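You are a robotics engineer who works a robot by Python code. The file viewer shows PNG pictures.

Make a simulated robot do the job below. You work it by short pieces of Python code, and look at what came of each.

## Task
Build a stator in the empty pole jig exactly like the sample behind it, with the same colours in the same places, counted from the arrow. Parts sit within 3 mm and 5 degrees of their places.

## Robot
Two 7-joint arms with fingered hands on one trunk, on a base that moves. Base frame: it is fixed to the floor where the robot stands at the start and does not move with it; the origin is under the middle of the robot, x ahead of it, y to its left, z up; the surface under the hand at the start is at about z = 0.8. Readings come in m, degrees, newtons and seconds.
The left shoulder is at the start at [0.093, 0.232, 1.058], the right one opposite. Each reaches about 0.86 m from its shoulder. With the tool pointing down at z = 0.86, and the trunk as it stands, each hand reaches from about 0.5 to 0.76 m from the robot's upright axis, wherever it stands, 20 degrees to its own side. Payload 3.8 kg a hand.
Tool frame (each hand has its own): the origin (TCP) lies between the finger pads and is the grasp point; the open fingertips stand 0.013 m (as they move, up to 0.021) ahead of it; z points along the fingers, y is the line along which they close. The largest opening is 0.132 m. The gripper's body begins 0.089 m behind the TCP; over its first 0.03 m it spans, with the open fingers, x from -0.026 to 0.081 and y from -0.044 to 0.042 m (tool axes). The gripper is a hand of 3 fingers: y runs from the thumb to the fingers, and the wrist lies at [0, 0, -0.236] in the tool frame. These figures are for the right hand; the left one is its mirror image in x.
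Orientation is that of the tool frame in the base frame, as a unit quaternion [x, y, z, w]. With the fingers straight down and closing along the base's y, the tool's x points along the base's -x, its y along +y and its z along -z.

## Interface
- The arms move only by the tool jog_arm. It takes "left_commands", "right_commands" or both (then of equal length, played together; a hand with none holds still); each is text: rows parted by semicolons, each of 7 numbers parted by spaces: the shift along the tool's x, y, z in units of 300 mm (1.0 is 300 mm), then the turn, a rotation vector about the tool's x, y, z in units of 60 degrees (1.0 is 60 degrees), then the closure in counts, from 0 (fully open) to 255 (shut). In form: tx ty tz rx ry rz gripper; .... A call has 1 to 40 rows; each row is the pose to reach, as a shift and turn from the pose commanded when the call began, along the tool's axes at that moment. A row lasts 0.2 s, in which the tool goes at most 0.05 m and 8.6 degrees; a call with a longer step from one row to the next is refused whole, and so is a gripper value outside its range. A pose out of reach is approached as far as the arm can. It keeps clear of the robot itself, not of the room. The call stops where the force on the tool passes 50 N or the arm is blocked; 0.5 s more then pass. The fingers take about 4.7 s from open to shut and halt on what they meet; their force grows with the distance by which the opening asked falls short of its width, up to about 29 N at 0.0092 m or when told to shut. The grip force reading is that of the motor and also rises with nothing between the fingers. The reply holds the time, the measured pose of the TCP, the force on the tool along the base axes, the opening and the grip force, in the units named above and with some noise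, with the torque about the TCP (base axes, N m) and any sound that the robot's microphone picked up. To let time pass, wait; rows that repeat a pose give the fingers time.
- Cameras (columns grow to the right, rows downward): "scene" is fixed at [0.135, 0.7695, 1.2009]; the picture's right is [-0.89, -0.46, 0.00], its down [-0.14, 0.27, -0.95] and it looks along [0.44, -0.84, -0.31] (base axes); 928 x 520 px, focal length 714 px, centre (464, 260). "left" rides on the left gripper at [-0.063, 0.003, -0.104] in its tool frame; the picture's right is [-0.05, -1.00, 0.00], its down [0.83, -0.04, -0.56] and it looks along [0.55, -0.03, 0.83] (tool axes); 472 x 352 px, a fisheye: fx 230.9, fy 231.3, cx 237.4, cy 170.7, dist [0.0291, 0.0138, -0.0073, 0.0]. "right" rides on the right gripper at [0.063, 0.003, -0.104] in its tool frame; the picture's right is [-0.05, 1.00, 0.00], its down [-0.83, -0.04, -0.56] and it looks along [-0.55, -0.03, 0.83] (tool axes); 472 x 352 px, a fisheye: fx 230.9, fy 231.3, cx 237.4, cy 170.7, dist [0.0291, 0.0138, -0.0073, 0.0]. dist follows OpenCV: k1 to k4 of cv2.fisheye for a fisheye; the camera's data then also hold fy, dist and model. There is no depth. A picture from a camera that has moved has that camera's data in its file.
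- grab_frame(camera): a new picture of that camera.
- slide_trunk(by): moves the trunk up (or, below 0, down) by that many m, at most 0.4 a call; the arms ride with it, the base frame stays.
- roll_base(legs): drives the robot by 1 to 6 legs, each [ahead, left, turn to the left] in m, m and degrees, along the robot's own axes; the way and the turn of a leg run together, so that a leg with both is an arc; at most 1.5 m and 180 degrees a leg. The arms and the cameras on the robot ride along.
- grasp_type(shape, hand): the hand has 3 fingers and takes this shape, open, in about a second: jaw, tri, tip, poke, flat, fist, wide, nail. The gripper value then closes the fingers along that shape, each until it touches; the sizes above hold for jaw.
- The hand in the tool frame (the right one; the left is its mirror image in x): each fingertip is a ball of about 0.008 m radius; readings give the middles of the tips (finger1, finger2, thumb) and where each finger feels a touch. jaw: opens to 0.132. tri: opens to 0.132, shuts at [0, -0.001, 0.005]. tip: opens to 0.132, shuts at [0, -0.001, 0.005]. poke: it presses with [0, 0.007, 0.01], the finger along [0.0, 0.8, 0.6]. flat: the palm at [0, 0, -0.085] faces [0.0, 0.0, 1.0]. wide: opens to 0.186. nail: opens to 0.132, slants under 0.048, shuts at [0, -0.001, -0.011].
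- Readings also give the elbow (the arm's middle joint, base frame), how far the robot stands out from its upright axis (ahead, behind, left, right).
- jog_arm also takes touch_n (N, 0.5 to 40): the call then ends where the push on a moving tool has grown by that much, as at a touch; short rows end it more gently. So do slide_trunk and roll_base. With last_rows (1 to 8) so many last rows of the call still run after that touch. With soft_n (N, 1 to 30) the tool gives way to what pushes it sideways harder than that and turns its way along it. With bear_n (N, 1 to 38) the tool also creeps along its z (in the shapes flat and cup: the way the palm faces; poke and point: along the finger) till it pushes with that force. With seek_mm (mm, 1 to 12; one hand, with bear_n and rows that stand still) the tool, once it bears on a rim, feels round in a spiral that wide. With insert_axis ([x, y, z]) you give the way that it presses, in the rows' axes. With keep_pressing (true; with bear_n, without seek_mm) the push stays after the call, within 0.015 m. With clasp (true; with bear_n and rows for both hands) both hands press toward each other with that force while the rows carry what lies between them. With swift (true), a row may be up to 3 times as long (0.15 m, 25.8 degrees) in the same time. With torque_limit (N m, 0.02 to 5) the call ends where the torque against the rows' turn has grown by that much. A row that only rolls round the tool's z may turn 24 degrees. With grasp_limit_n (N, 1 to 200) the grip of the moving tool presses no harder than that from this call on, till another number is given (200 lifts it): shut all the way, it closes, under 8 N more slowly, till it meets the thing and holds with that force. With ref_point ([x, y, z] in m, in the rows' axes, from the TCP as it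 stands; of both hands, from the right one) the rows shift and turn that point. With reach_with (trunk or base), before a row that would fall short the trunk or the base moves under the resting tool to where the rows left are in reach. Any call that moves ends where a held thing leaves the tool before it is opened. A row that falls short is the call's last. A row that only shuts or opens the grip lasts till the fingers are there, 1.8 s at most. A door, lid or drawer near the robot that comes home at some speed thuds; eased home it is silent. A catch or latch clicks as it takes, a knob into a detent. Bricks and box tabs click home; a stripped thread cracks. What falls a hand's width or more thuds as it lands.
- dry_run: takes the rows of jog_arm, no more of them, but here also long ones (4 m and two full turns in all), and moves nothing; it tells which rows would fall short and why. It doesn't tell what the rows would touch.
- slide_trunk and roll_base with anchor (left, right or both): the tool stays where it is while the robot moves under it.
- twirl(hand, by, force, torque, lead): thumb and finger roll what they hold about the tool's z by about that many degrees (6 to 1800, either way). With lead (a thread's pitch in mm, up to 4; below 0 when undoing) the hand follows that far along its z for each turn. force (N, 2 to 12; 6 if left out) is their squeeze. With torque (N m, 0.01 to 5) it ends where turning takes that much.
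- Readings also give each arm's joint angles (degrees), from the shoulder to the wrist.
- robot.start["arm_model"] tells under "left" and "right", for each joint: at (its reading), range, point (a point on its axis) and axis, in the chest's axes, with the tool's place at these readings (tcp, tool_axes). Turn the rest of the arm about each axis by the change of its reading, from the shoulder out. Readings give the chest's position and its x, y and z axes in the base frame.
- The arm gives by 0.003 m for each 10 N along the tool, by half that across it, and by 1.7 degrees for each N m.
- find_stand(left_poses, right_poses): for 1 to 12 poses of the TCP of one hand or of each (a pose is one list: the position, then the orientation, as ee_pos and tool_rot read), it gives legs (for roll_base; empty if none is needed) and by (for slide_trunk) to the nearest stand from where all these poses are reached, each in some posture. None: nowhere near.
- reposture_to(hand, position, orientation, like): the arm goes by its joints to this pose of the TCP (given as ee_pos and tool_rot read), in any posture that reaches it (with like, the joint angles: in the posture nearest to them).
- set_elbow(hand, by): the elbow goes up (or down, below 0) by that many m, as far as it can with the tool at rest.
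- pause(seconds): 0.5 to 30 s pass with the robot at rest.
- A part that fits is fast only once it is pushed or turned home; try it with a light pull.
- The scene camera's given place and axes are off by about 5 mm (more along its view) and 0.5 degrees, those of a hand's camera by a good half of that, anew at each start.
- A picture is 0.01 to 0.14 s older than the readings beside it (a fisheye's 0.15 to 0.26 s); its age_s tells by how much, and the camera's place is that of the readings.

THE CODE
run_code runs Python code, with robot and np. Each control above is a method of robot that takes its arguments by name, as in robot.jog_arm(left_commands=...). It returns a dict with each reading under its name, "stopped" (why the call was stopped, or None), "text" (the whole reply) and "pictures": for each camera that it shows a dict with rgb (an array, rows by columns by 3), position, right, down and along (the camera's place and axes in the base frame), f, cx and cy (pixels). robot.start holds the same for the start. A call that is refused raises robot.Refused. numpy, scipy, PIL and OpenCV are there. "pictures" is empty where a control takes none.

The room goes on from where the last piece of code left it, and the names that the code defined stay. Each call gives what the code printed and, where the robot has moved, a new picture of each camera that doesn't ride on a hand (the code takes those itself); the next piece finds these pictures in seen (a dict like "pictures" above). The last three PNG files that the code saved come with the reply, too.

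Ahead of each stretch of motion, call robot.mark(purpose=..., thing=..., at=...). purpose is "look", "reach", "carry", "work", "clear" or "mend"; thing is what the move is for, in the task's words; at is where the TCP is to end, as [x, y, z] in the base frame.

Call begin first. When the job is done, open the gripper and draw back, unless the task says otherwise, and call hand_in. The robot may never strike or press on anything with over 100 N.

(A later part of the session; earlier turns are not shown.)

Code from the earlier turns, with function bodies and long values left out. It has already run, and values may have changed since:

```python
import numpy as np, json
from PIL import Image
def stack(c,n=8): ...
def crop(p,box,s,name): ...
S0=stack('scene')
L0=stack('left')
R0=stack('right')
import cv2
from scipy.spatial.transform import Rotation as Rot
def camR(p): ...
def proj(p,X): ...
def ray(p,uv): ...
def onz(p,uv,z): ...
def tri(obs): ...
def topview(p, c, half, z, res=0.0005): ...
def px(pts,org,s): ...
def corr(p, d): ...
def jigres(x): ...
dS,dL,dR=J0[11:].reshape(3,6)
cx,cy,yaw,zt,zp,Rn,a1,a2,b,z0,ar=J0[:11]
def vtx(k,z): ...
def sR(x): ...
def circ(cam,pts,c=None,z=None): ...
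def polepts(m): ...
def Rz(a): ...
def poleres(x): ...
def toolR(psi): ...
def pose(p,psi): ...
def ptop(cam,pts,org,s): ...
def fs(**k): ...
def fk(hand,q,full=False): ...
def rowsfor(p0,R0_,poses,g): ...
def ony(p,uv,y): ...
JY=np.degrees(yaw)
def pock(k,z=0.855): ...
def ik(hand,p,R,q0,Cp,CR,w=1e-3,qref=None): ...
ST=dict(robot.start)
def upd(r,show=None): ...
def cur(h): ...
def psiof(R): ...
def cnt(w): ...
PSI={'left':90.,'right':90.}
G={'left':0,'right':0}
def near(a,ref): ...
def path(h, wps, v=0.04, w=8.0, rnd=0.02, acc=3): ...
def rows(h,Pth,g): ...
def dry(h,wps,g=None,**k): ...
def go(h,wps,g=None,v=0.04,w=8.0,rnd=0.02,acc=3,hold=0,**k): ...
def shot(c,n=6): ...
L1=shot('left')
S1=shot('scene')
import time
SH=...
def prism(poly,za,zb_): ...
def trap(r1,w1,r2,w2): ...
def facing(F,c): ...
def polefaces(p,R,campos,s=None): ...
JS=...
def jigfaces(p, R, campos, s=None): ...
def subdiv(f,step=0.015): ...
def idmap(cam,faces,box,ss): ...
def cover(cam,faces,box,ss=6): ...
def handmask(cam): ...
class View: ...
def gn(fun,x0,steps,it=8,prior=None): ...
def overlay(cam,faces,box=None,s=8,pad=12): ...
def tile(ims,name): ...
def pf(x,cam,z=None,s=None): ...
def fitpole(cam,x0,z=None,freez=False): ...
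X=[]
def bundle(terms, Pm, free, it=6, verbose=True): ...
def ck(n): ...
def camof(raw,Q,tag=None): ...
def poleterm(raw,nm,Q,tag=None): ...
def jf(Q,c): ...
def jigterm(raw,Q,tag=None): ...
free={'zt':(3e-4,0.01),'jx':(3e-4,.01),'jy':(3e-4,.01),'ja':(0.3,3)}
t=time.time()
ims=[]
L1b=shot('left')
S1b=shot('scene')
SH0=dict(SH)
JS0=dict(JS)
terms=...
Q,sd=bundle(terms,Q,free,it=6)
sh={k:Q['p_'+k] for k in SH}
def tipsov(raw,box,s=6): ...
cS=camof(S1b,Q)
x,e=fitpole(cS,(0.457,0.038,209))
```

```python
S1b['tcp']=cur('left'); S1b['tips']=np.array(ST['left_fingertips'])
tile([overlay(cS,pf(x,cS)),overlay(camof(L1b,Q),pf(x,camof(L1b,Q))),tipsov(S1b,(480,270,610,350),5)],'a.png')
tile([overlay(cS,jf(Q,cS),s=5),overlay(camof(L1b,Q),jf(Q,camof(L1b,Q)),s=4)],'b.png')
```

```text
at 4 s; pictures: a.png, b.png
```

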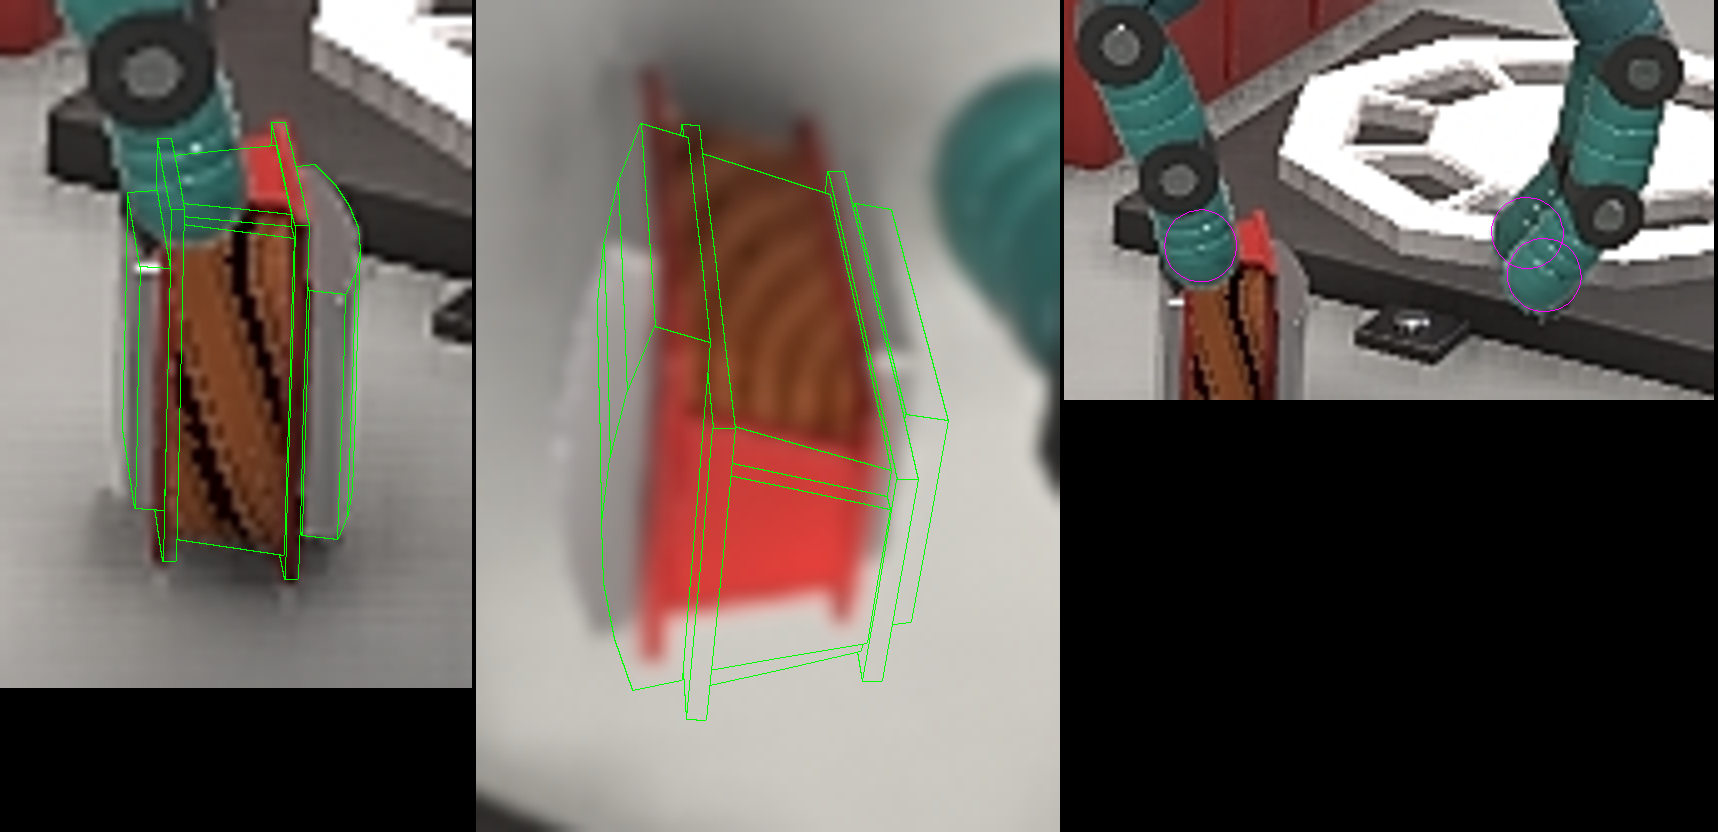

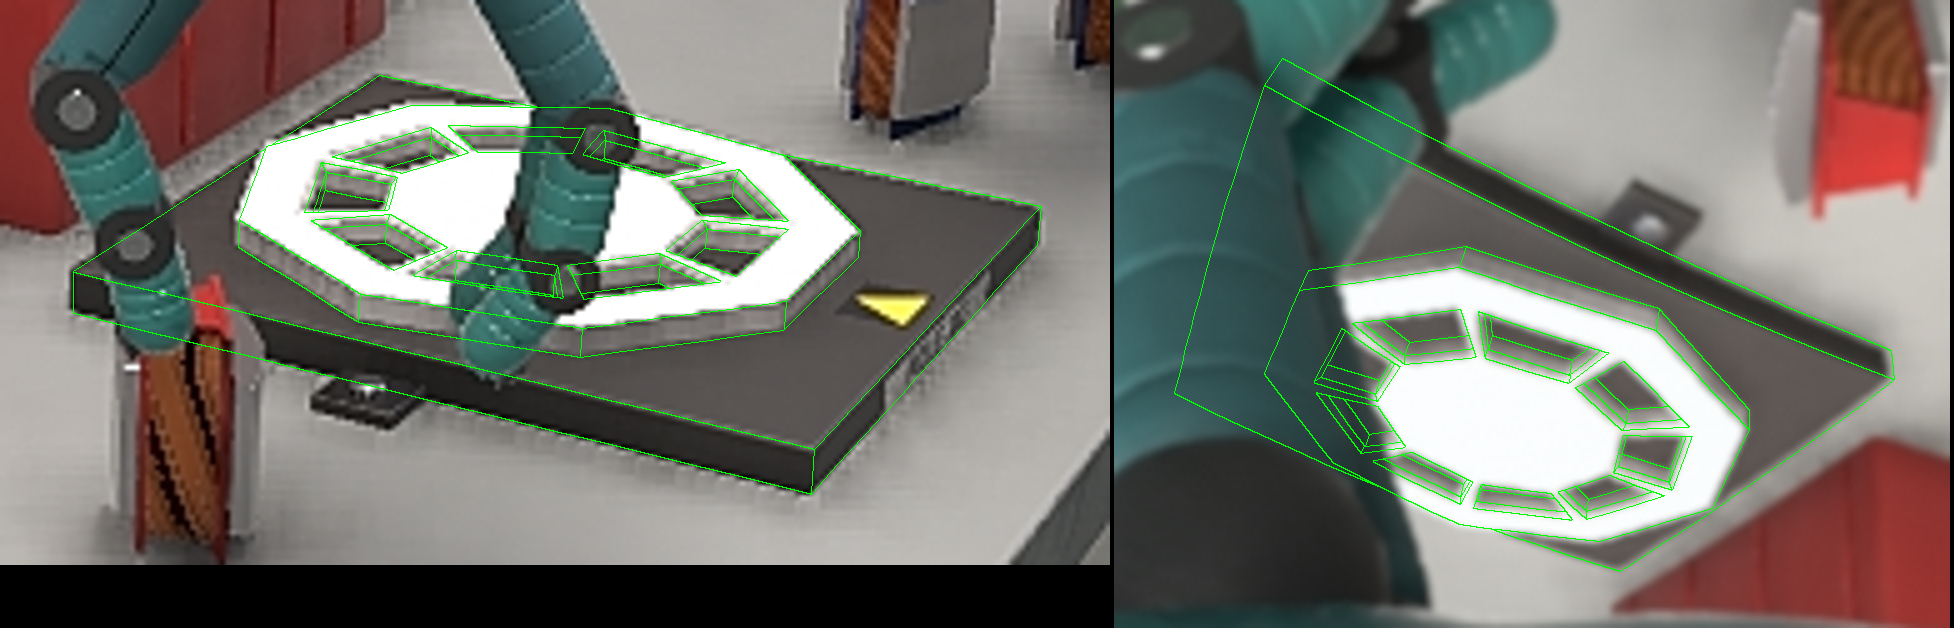

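```python
upd(robot.pause(seconds=0.5),'left')
L1c=shot('left'); S1c=shot('scene')
SH.update({k:Q['p_'+k] for k in SH}); JS.update({k:Q['j_'+k] for k in JS})
cS=camof(S1c,Q); cL=camof(L1c,Q)
xs,e=fitpole(cS,(0.457,0.038,209)); print(xs,e)
xl,e=fitpole(cL,(0.457,0.038,209)); print(xl,e)
tile([overlay(cS,pf(xs,cS)),overlay(cL,pf(xl,cL))],'a.png')
```

```text
t 4.9 stopped: None | pos [0.4022 0.0805 0.8874] psi -152.93 zaxis [-0.0013  0.0055] F [-0.2, 0.2, -0.1] T [-0.02, 0.01, -0.02] open 0.0572 gf 0.1 q [145.7, 60.1, -101.4, 122.2, -67.7, 71.4, 111.6]
    {'left_mean force': [0.2, -0.05, 0.17], 'right_mean force': [0.09, 0.1, -0.05]}
[  0.4605   0.0323 204.3662] 26.77665200546108
[  0.469    0.0273 210.1838] 6.454569565462554
at 5 s; pictures: scene, a.png
```

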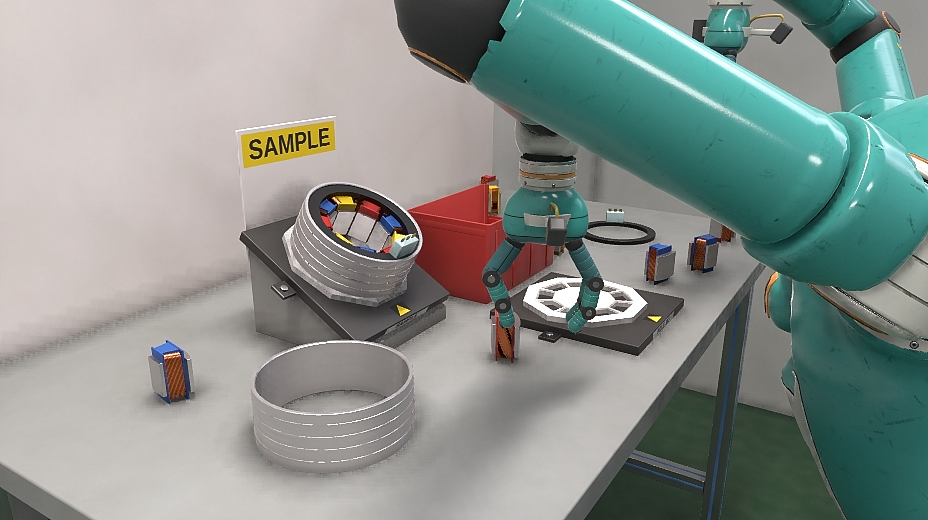

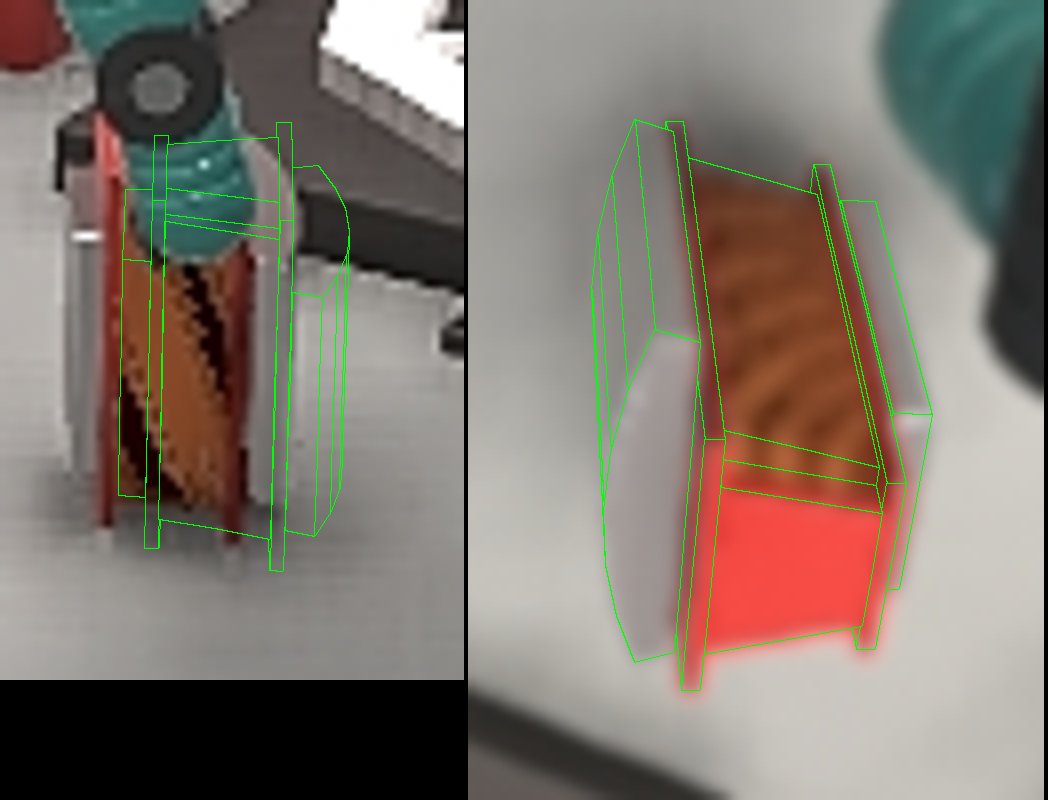

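```python
xs,e=fitpole(cS,xl); print(xs,e)
Q.update(RLx=xl[0],RLy=xl[1],RLa=xl[2]); Q.update({k:0. for k in ck('L1_')})
for s_ in 'xya': free.pop('RLm'+s_)
terms=[poleterm(L1c,'RL',Q,'L1_'),poleterm(S1c,'RL',Q),poleterm(S0,'BL',Q),poleterm(S0,'RL0',Q),poleterm(L0,'RL0',Q),poleterm(R0,'RL0',Q),poleterm(S0,'B1',Q),poleterm(R0,'B1',Q),poleterm(L0,'B1',Q),poleterm(S0,'B2',Q),poleterm(R0,'B2',Q),jigterm(S0,Q),jigterm(L0,Q),jigterm(R0,Q),jigterm(L1c,Q,'L1_')]
Q,sd=bundle(terms,Q,free,it=6)
print({k:round(float(Q[k]),4) for k in free})
SH.update({k:Q['p_'+k] for k in SH}); JS.update({k:Q['j_'+k] for k in JS})
cS=camof(S1c,Q); cL=camof(L1c,Q); xl=np.array([Q['RL'+s_] for s_ in 'xya'])
tile([overlay(cS,pf(xl,cS)),tipsov(L1c,(110,100,350,240),5)],'a.png')
```

```text
[  0.4688   0.0277 208.8364] 24.853824378032677
0 3014630 2975674 1
1 2901196 2887570 0.5
2 2861868 2861868 0
{'zt': 0.7998, 'jx': 0.4305, 'jy': -0.1607, 'ja': -4.3387, 'scene0': 0.0001, 'scene1': 0.0047, 'scene2': 0.0008, 'scene3': -0.0092, 'scene4': -0.0057, 'scene5': -0.005, 'left0': 0.0029, 'left1': 0.0005, 'left2': 0.0003, 'left3': -0.0006, 'left4': 0.0005, 'left5': -0.0009, 'right0': -0.0017, 'right1': -0.0015, 'right2': 0.0004, 'right3': 0.0014, 'right4': -0.0018, 'right5': -0.0034, 'L1_0': 0.0001, 'L1_1': 0.0001, 'L1_2': 0.0002, 'L1_3': 0.0004, 'L1_4': 0.0008, 'L1_5': -0.0003, 'p_H': 0.058, 'p_hb': 0.0105, 'p_tf': 0.0021, 'p_wi': 0.0126, 'p_wo': 0.019, 'p_ts': 0.0041, 'p_ws': 0.0134, 'p_ws2': 0.0135, 'p_z1': 0.0092, 'p_z2': 0.0483, 'p_ry': 0.0195, 'p_ty': 0.0251, 'p_ty1': 0.0235, 'p_c1': 0.011, 'p_c2': 0.0167, 'p_k1': 0.0087, 'p_k2': 0.0128, 'p_zc': 0.0539, 'p_zk': 0.0579, 'p_zb': 0.0041, 'j_Rn': 0.0891, 'j_ri': 0.0428, 'j_ro': 0.0664, 'j_rib': 0.0014, 'j_rib2': 0.003, 'j_ch': 0.0014, 'j_cd': 0.0024, 'j_hn':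 0.0084, 'j_a1': 0.0986, 'j_a2': 0.1162, 'j_b': 0.0987, 'j_hp': 0.0124, 'RLx': 0.4694, 'RLy': 0.0272, 'RLa': 210.2269, 'BLx': 0.7559, 'BLy': 0.2936, 'BLa': 254.8895, 'RL0x': 0.4007, 'RL0y': 0.0777, 'RL0a': 206.4818, 'B1x': 0.3696, 'B1y': -0.3437, 'B1a': 159.6188, 'B2x': 0.3122, 'B2y': -0.4347, 'B2a': -27.4377}
at 5 s; pictures: a.png
```

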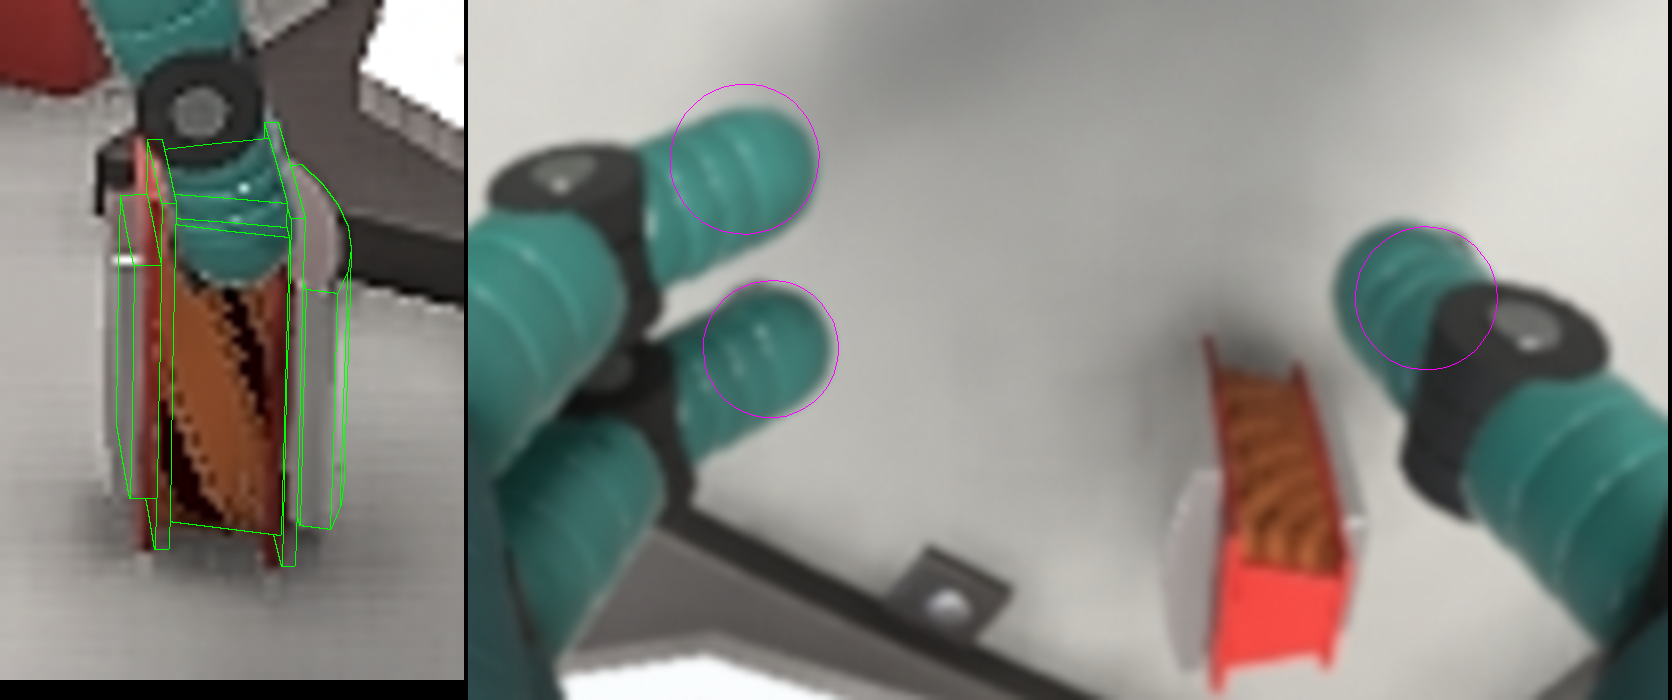

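```python
def U(a): return np.array([np.cos(np.radians(a)),np.sin(np.radians(a))])
def gp(x): return np.array(x[:2])+0.0025*U(x[2])
g_=gp(xl)
robot.mark(purpose='reach',thing='red pole',at=[float(g_[0]),float(g_[1]),0.843])
go('left',[(*g_,0.882,xl[2])],v=0.03,hold=1)
L2=shot('left'); cL=camof(L2,Q)
xl,e=fitpole(cL,xl); print(xl,e); print(fitpole(cL,xl,freez=True))
tile([overlay(cL,pf(xl,cL)),tipsov(L2,(110,70,350,240),5)],'a.png')
```

```text
t 6.5 stopped: None | pos [0.4667 0.0247 0.8829] psi -149.75 zaxis [ 0.0015 -0.0055] F [0.0, 0.1, -0.1] T [-0.02, -0.01, 0.01] open 0.0572 gf 0.1 q [142.3, 48.6, -100.2, 103.3, -66.4, 73.1, 107.7]
    {"left joints allow a turn about the tool's z of": [280.0, -90.0]}
[  0.469    0.0266 210.3714] 9.562141850760135
(array([  0.4701,   0.0248, 209.9253,   0.7963]), np.float64(9.383707354571724))
at 7 s; pictures: scene, a.png
```

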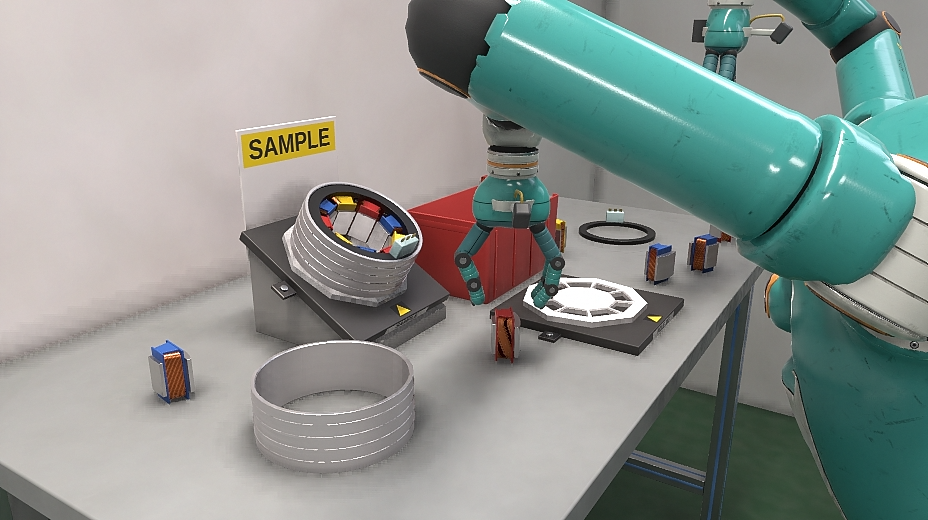

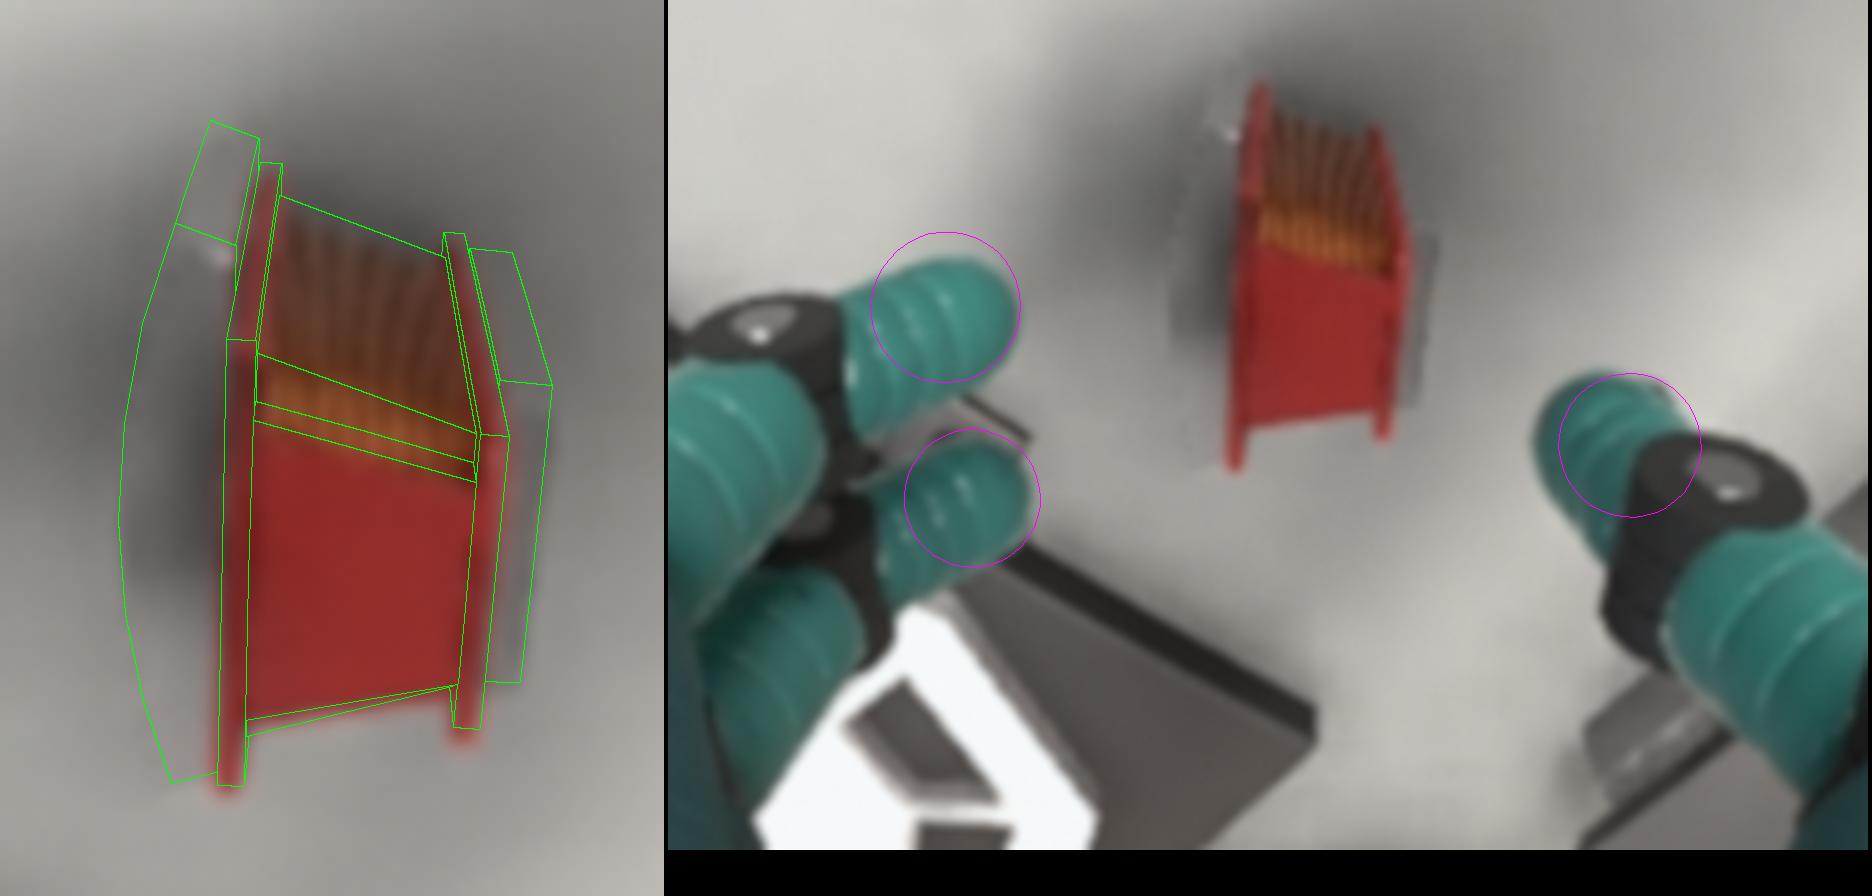

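```python
def grasp(h,x,z=0.843,lim=16):
    g_=gp(x); g0=G[h]
    return go(h,[(*g_,z,near(x[2],PSI[h]))],v=0.02,acc=2,hold=3,g=lambda P_:[g0]*(len(P_)-2)+[255]*2,grasp_limit_n=lim)
def inhand(cam,T0=None,prior=(.004,.004,.001,.05,.05,.1)):
    # pole frame in the tool frame: (x,y,z, rotvec about the grip point)
    p,R=cam['tcp']; B=np.array([[0,1,0],[1,0,0],[0,0,-1.]]).T
    def PR(x):
        Rr=Rot.from_rotvec(x[3:]).as_matrix()@B
        return x[:3]+Rr@[0,0,-0.043],Rr
    def faces(x): t_,Rr=PR(x); return polefaces(p+R@t_,R@Rr,cam['position'])
    x=np.array([0,-0.0025,0,0,0,0.]) if T0 is None else np.array(T0)
    v=View(cam,faces(x),4)
    x=gn(lambda x,rew:v.res(faces(x),rew=rew),x,[2e-4,2e-4,4e-4,.01,.01,.01],it=10,prior=np.array(prior))
    return x,PR(x),faces(x)
r=grasp('left',xl); print(ST['left_fingertips'])
L3=shot('left'); cL=camof(L3,Q)
x2,e=fitpole(cL,xl); print(x2,e)
xh,(th,Rh),F=inhand(cL); print(xh,th)
S3=shot('scene')
tile([overlay(cL,F,s=6),tipsov(L3,(130,90,330,250),5)],'a.png'); crop(S3,(450,230,570,380),7,'b.png')
```

```text
t 9.5 stopped: None | pos [0.4666 0.0257 0.8434] psi -149.75 zaxis [ 0.0015 -0.0055] F [-0.5, -0.3, 0.0] T [0.04, -0.03, 0.03] open 0.0301 gf 16.1 q [139.8, 47.2, -103.3, 104.4, -69.7, 68.4, 109.1]
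    {'left_mean force': [-0.04, 0.04, 0.11], 'left_touch': [[-0.0107, 0.015, 0.0054], [0.0111, 0.0159, 0.0051], [-0.0004, -0.0184, 0.0043]], 'right_mean force': [-0.07, -0.14, 0.0], "left joints allow a turn about the tool's z of": [280.0, -90.0]}
[[-0.0117, 0.0201, 0.0047], [0.012, 0.0209, 0.0045], [-0.0003, -0.0252, 0.0037]]
[  0.4698   0.0271 210.2313] 8.229411066644781
[ 0.0011 -0.0035  0.0012  0.0086 -0.005  -0.0029] [ 0.0009 -0.0039  0.0442]
at 10 s; pictures: scene, a.png, b.png
```

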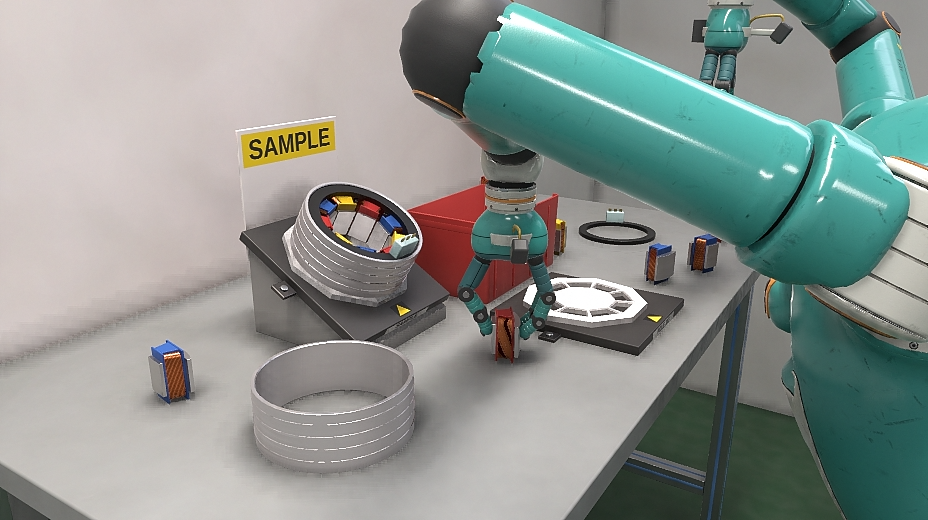

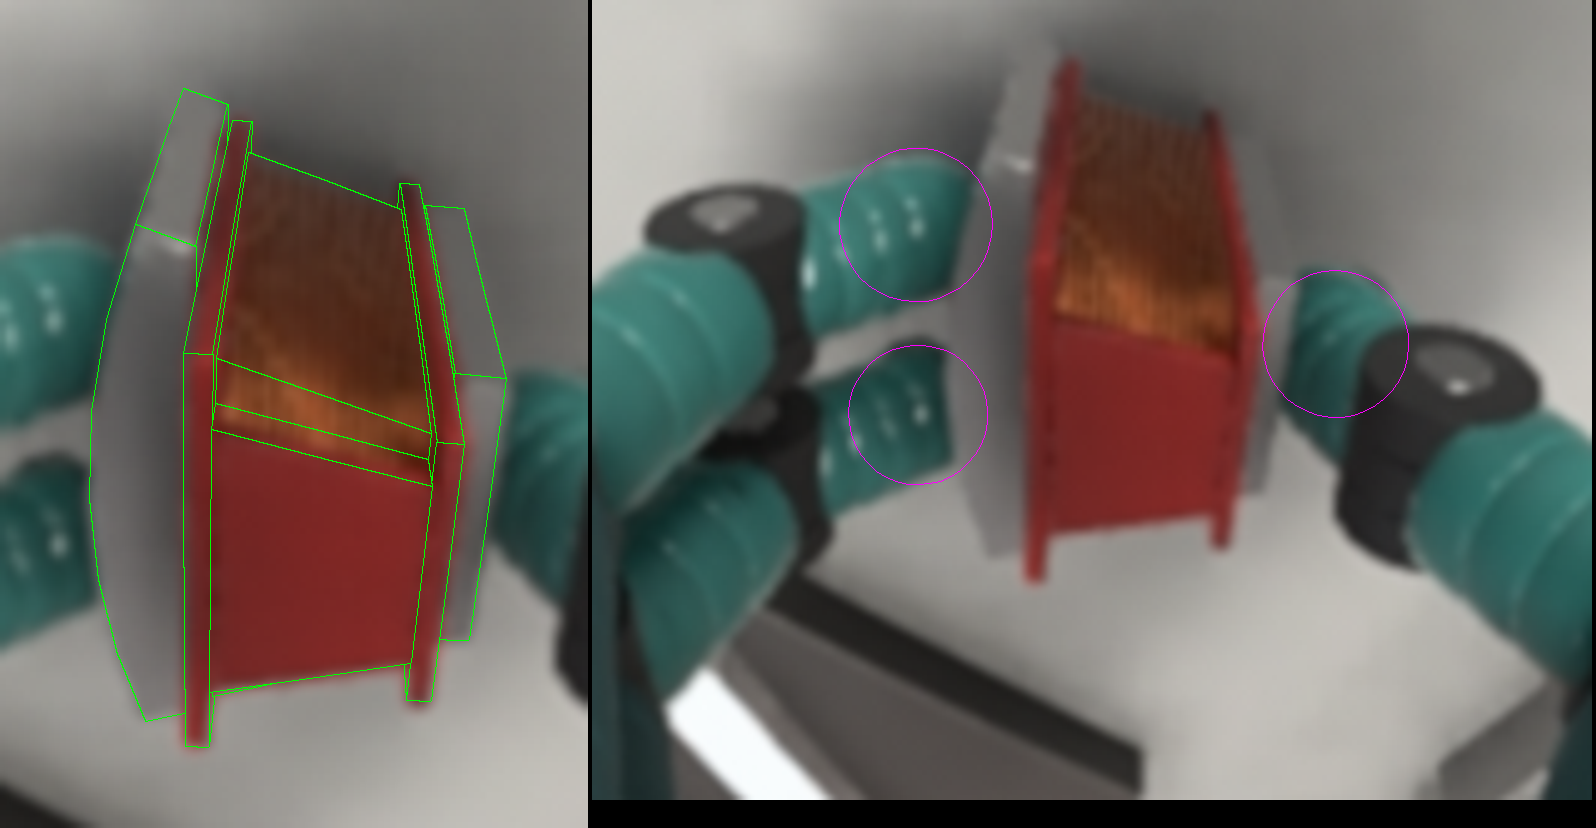

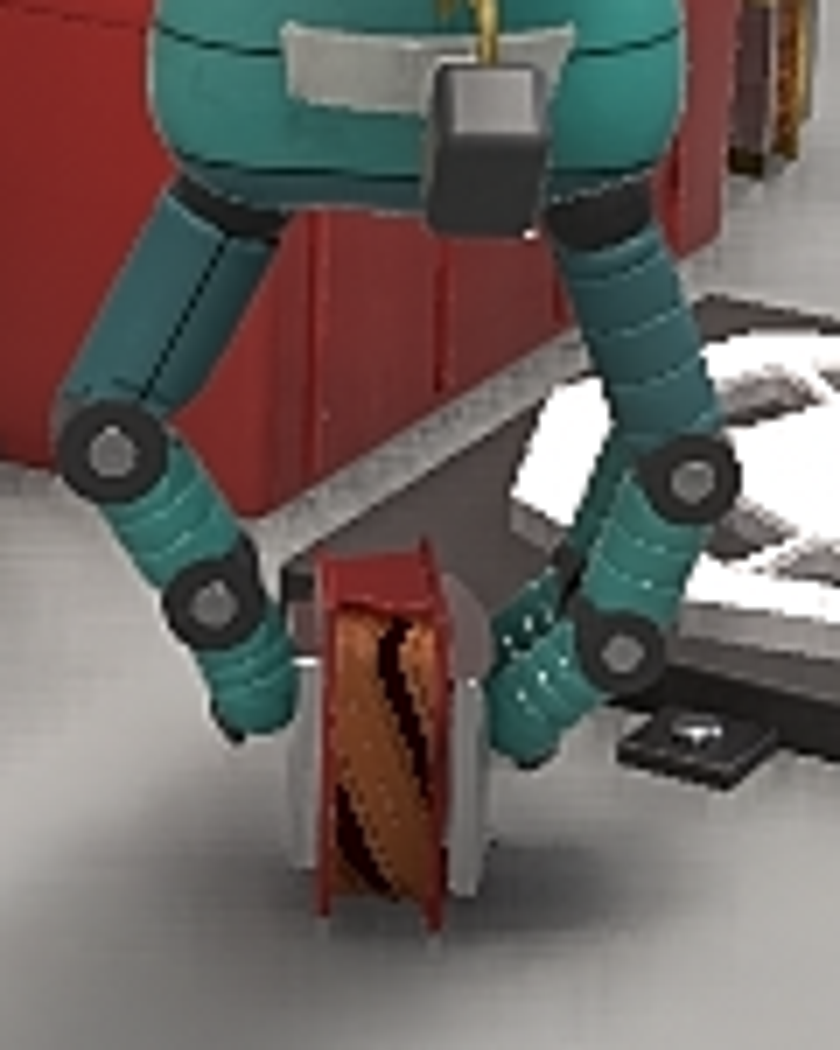

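```python
JIG=np.array([Q['jx'],Q['jy'],Q['ja']]); ZF=Q['zt']+JS['hp']; ZN=ZF+JS['hn']; ZT=Q['zt']; RC=0.0546
PLACED={}
def pk(k,J=None):
    J=JIG if J is None else J; a=180+40*k+J[2]; return np.r_[J[:2]+RC*U(a),a]
def worldfaces(cam,J,held=None,dz=0):
    F=jigfaces(np.array([J[0],J[1],ZN+dz]),Rz(np.radians(J[2])),cam['position'])
    it=[(np.linalg.norm(pk(k,J)[:2]-cam['position'][:2]),pf(pk(k,J),cam,ZF+dz)) for k in PLACED]
    if held is not None: it.append((np.linalg.norm(cam['tcp'][0][:2]-cam['position'][:2]),held))
    for d,f in sorted(it,key=lambda a:-a[0]): F=F+f
    return F
def fitjig(cam,held=None,J0=None):
    J=np.r_[JIG if J0 is None else J0,0]
    v=View(cam,worldfaces(cam,J,held),4)
    if held is not None:
        m=cv2.dilate((idmap(cam,held,v.box,1)>0).astype(np.uint8),np.ones((5,5),np.uint8))>0
        keep=~m[v.m]; v.m=v.m&~m; v.Y=v.Y[keep]; v.B=v.B[:,keep]; v.w=v.w[keep]
    return gn(lambda x,rew:v.res(worldfaces(cam,x,None,x[3]),rew=rew),J,[3e-4,3e-4,.3,5e-4],prior=np.array([.01,.01,3,.001]))
def inhand(cam,x0,J=None,prior=(.002,.002,.0005,.03,.02,.1)):
    p,R=cam['tcp']; B=np.array([[0,1,0],[1,0,0],[0,0,-1.]]).T
    def PR(x):
        Rr=Rot.from_rotvec(x[3:]).as_matrix()@B
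        return x[:3]+Rr@[0,0,-0.043],Rr
    def faces(x): t_,Rr=PR(x); return polefaces(p+R@t_,R@Rr,cam['position'])
    if prior is None: return x0,PR(x0),faces(x0)
    v=View(cam,faces(x0),4)
    x=gn(lambda x,rew:v.res(faces(x) if J is None else worldfaces(cam,J,faces(x),J[3]),rew=rew),x0,[2e-4,2e-4,4e-4,.01,.01,.01],it=8,prior=np.array(prior))
    return x,PR(x),faces(x)
def measure(h,k,xh,J0=None,save=True):
    raw=shot(h); c=camof(raw,Q); PICS.append(raw)
    J=fitjig(c,inhand(c,xh,prior=None)[2],J0); x,(t_,Rr),F=inhand(c,xh,J)
    p,R=raw['tcp']; foot=p+R@t_; Rw=R@Rr; a=np.degrees(np.arctan2(Rw[1,0],Rw[0,0])); P_=pk(k,J)
    d=np.r_[P_[:2]-foot[:2],near(P_[2]-a,0)]
    print('jig',J,'\ninhand',x,'\nfoot',foot,'tilt deg',np.degrees(Rw[:2,2]),'corr',d,'radial/tang mm',1e3*d[:2]@U(P_[2]),1e3*d[:2]@U(P_[2]+90))
    if save: tile([overlay(c,worldfaces(c,J,F,J[3]),(100,0,472,300),s=4)],'a.png')
    return J,x,d,foot,Rw
PICS=[]
P_=pk(0); t_=P_[:2]-(toolR(P_[2])@th)[:2]; p,_=cur('left')
robot.mark(purpose='carry',thing='red pole',at=[float(t_[0]),float(t_[1]),0.856])
go('left',[(p[0],p[1],0.895,210),(*t_,0.895,P_[2]),(*t_,0.873,P_[2])],v=0.035,hold=1)
J,xh,d,foot,Rw=measure('left',0,xh)
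```

```text
t 12.1 stopped: None | pos [ 0.3728 -0.1559  0.8701] psi 175.70 zaxis [-0.0026  0.0058] F [0.2, 0.0, -3.1] T [0.0, -0.01, -0.01] open 0.0296 gf 16.5 q [144.7, 18.6, -92.3, 89.7, -65.1, 73.9, 91.7]
    {'left_touch': [[-0.0111, 0.015, 0.005], [0.0107, 0.0145, 0.0053], [-0.0006, -0.019, 0.004]], "left joints allow a turn about the tool's z of": [270.0, -100.0]}
jig [ 0.4309 -0.164  -4.5618  0.0001] 
inhand [ 0.0014 -0.0043  0.0005  0.0284  0.0091 -0.0227] 
foot [ 0.3781 -0.1578  0.8266] tilt deg [-1.4409  0.2958] corr [-0.0016 -0.0019 -1.5673] radial/tang mm 1.465999471568477 1.981894914293977
at 12 s; pictures: scene, a.png
```

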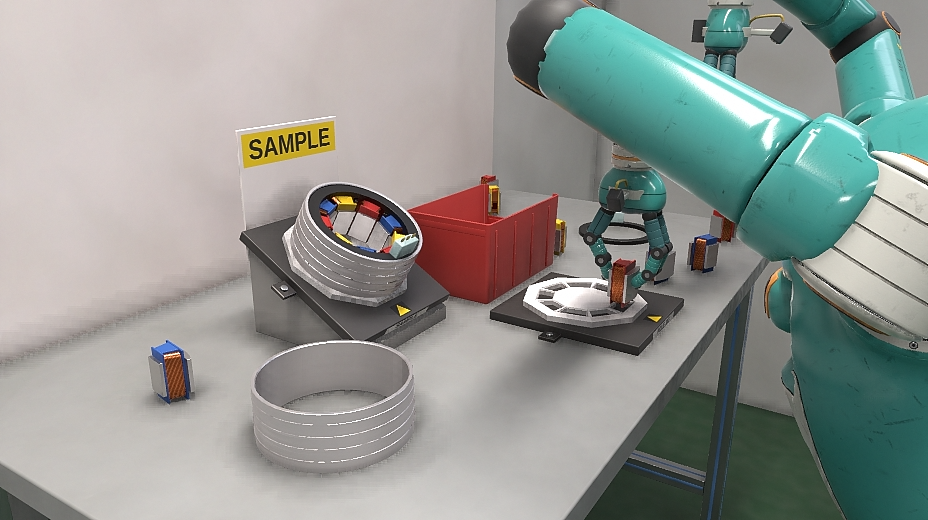

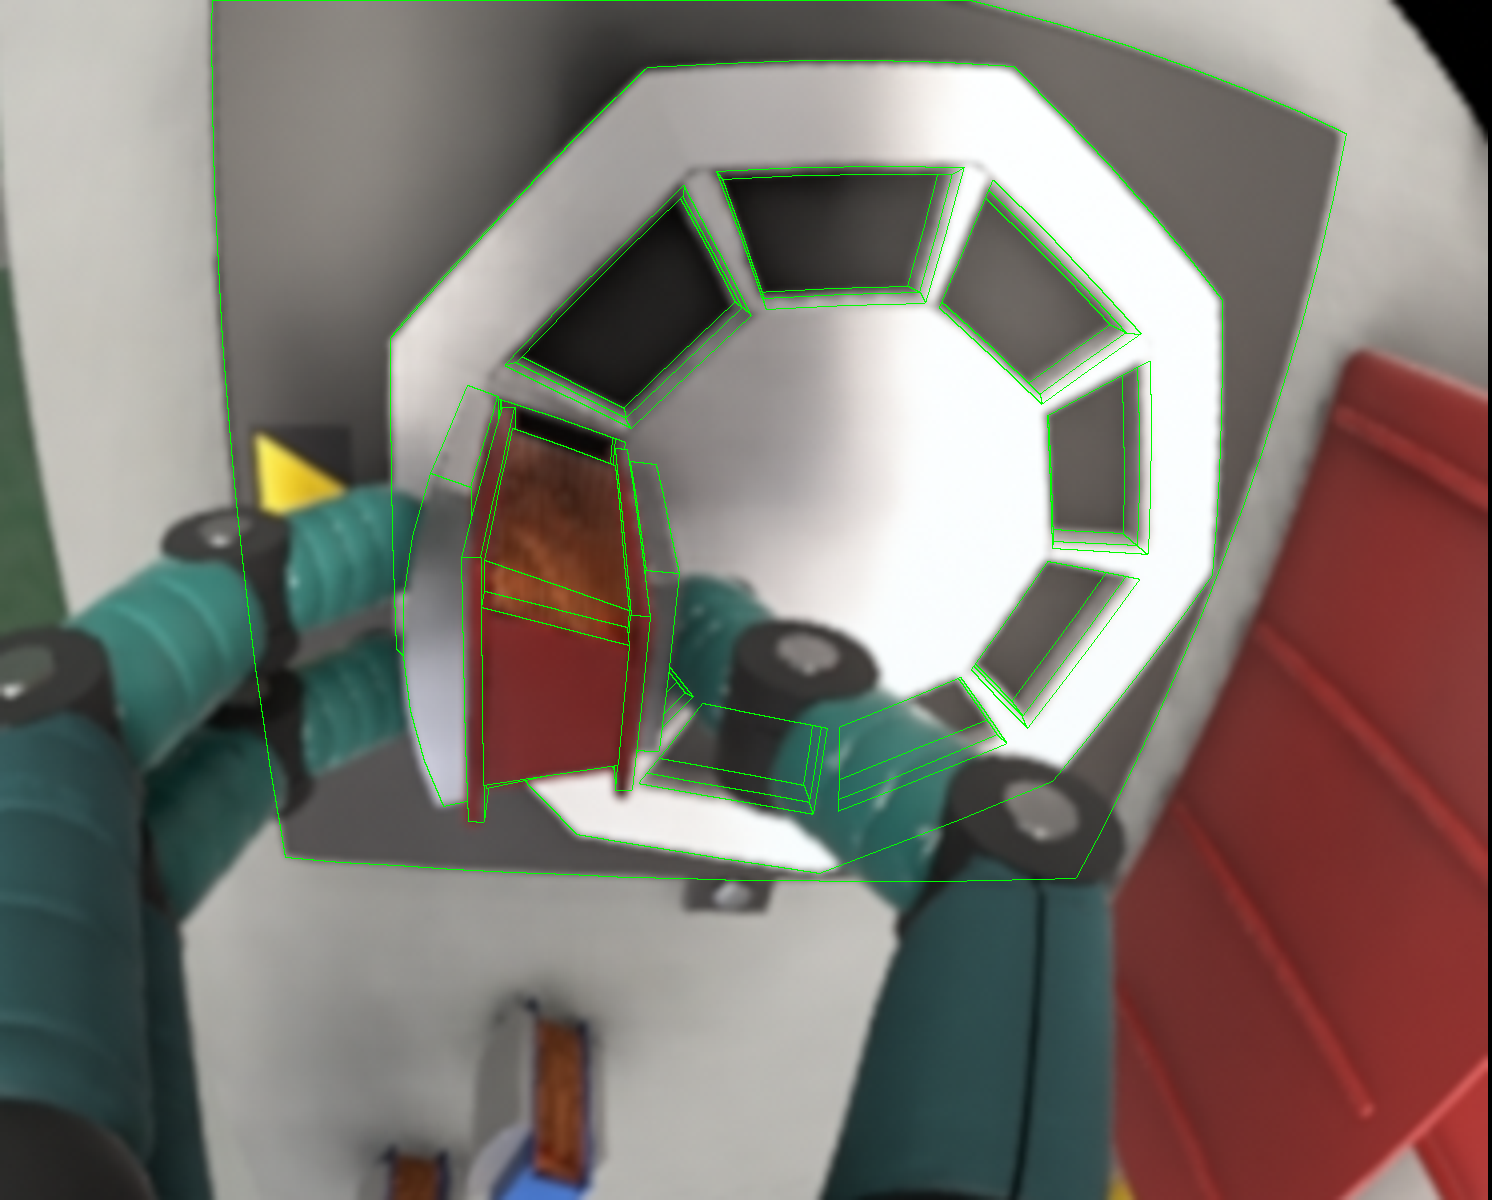

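```python
def jogposes(h,poses,g=None,check=True,**k):
    p,R=cur(h); gg=G[h] if g is None else g; txt=rowsfor(p,R,poses,gg)
    if check:
        t=robot.dry_run(**{h+'_commands':txt})['text']
        if not t.startswith('every'): raise RuntimeError(t)
    r=robot.jog_arm(**{h+'_commands':txt},**k); upd(r,h)
    G[h]=gg[-1] if hasattr(gg,'__len__') else gg; PSI[h]=near(psiof(cur(h)[1]),PSI[h]); return r
def insert(h,k,J,foot,Rw,touch=6):
    p,R=cur(h); P_=pk(k,J); dR=Rz(np.radians(P_[2]))@Rw.T
    rv=Rot.from_matrix(dR).as_rotvec(); ur=np.r_[U(P_[2]),0]; rv=rv-0.5*ur*(rv@ur); dR=Rot.from_rotvec(rv).as_matrix()
    off=dR@(p-foot); R2=dR@R; zf=ZF+J[3]
    zs=[max(min(foot[2]-0.001,zf+0.0135),zf+0.012),zf+0.0115,zf+0.009,zf+0.006,zf+0.003,zf+0.0005,zf-0.0015,zf-0.003]
    r=jogposes(h,[(np.r_[P_[:2],z]+off,R2) for z in zs],touch_n=touch)
    p2,R3=cur(h); f2=p2+R3@R.T@(foot-p); print('foot now rel pocket mm',1e3*(f2-np.r_[P_[:2],zf])); return f2[2]-zf
insert('left',0,J,foot,Rw)
J2,xh2,d,foot,Rw=measure('left',0,xh,J[:3])
S=shot('scene'); crop(S,(560,220,690,340),7,'b.png')
```

```text
t 14.5 stopped: stopped in row 8 (left hand): the force on the tool changed by as much as was asked; the commanded pose now lies on the row's line, as far along as the tool got | pos [ 0.3738 -0.157   0.8573] psi 174.33 zaxis [-0.0264  0.0112] F [0.6, 0.3, -0.9] T [0.0, -0.03, 0.01] open 0.0297 gf 16.5 q [142.9, 17.6, -92.7, 88.3, -65.4, 73.9, 89.5]
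    {'left_touch': [[-0.0105, 0.0147, 0.0054], [0.0101, 0.0147, 0.0058], [-0.0006, -0.019, 0.003]], "left joints allow a turn about the tool's z of": [260.0, -110.0], 'stopped in row 8 (left hand)': "the force on the tool changed by as much as was asked; the commanded pose now lies on the row's line, as far along as the tool got"}
foot now rel pocket mm [1.5314 0.868  1.3788]
jig [ 0.4301 -0.1639 -4.3384 -0.0002] 
inhand [ 0.0006 -0.0041  0.0002  0.0786  0.009  -0.0776] 
foot [ 0.38   -0.1581  0.814 ] tilt deg [-2.9538  0.1457] corr [-0.0043 -0.0016 -3.0974] radial/tang mm 4.210697205087931 1.9536515485161352
at 14 s; pictures: scene, a.png, b.png
```

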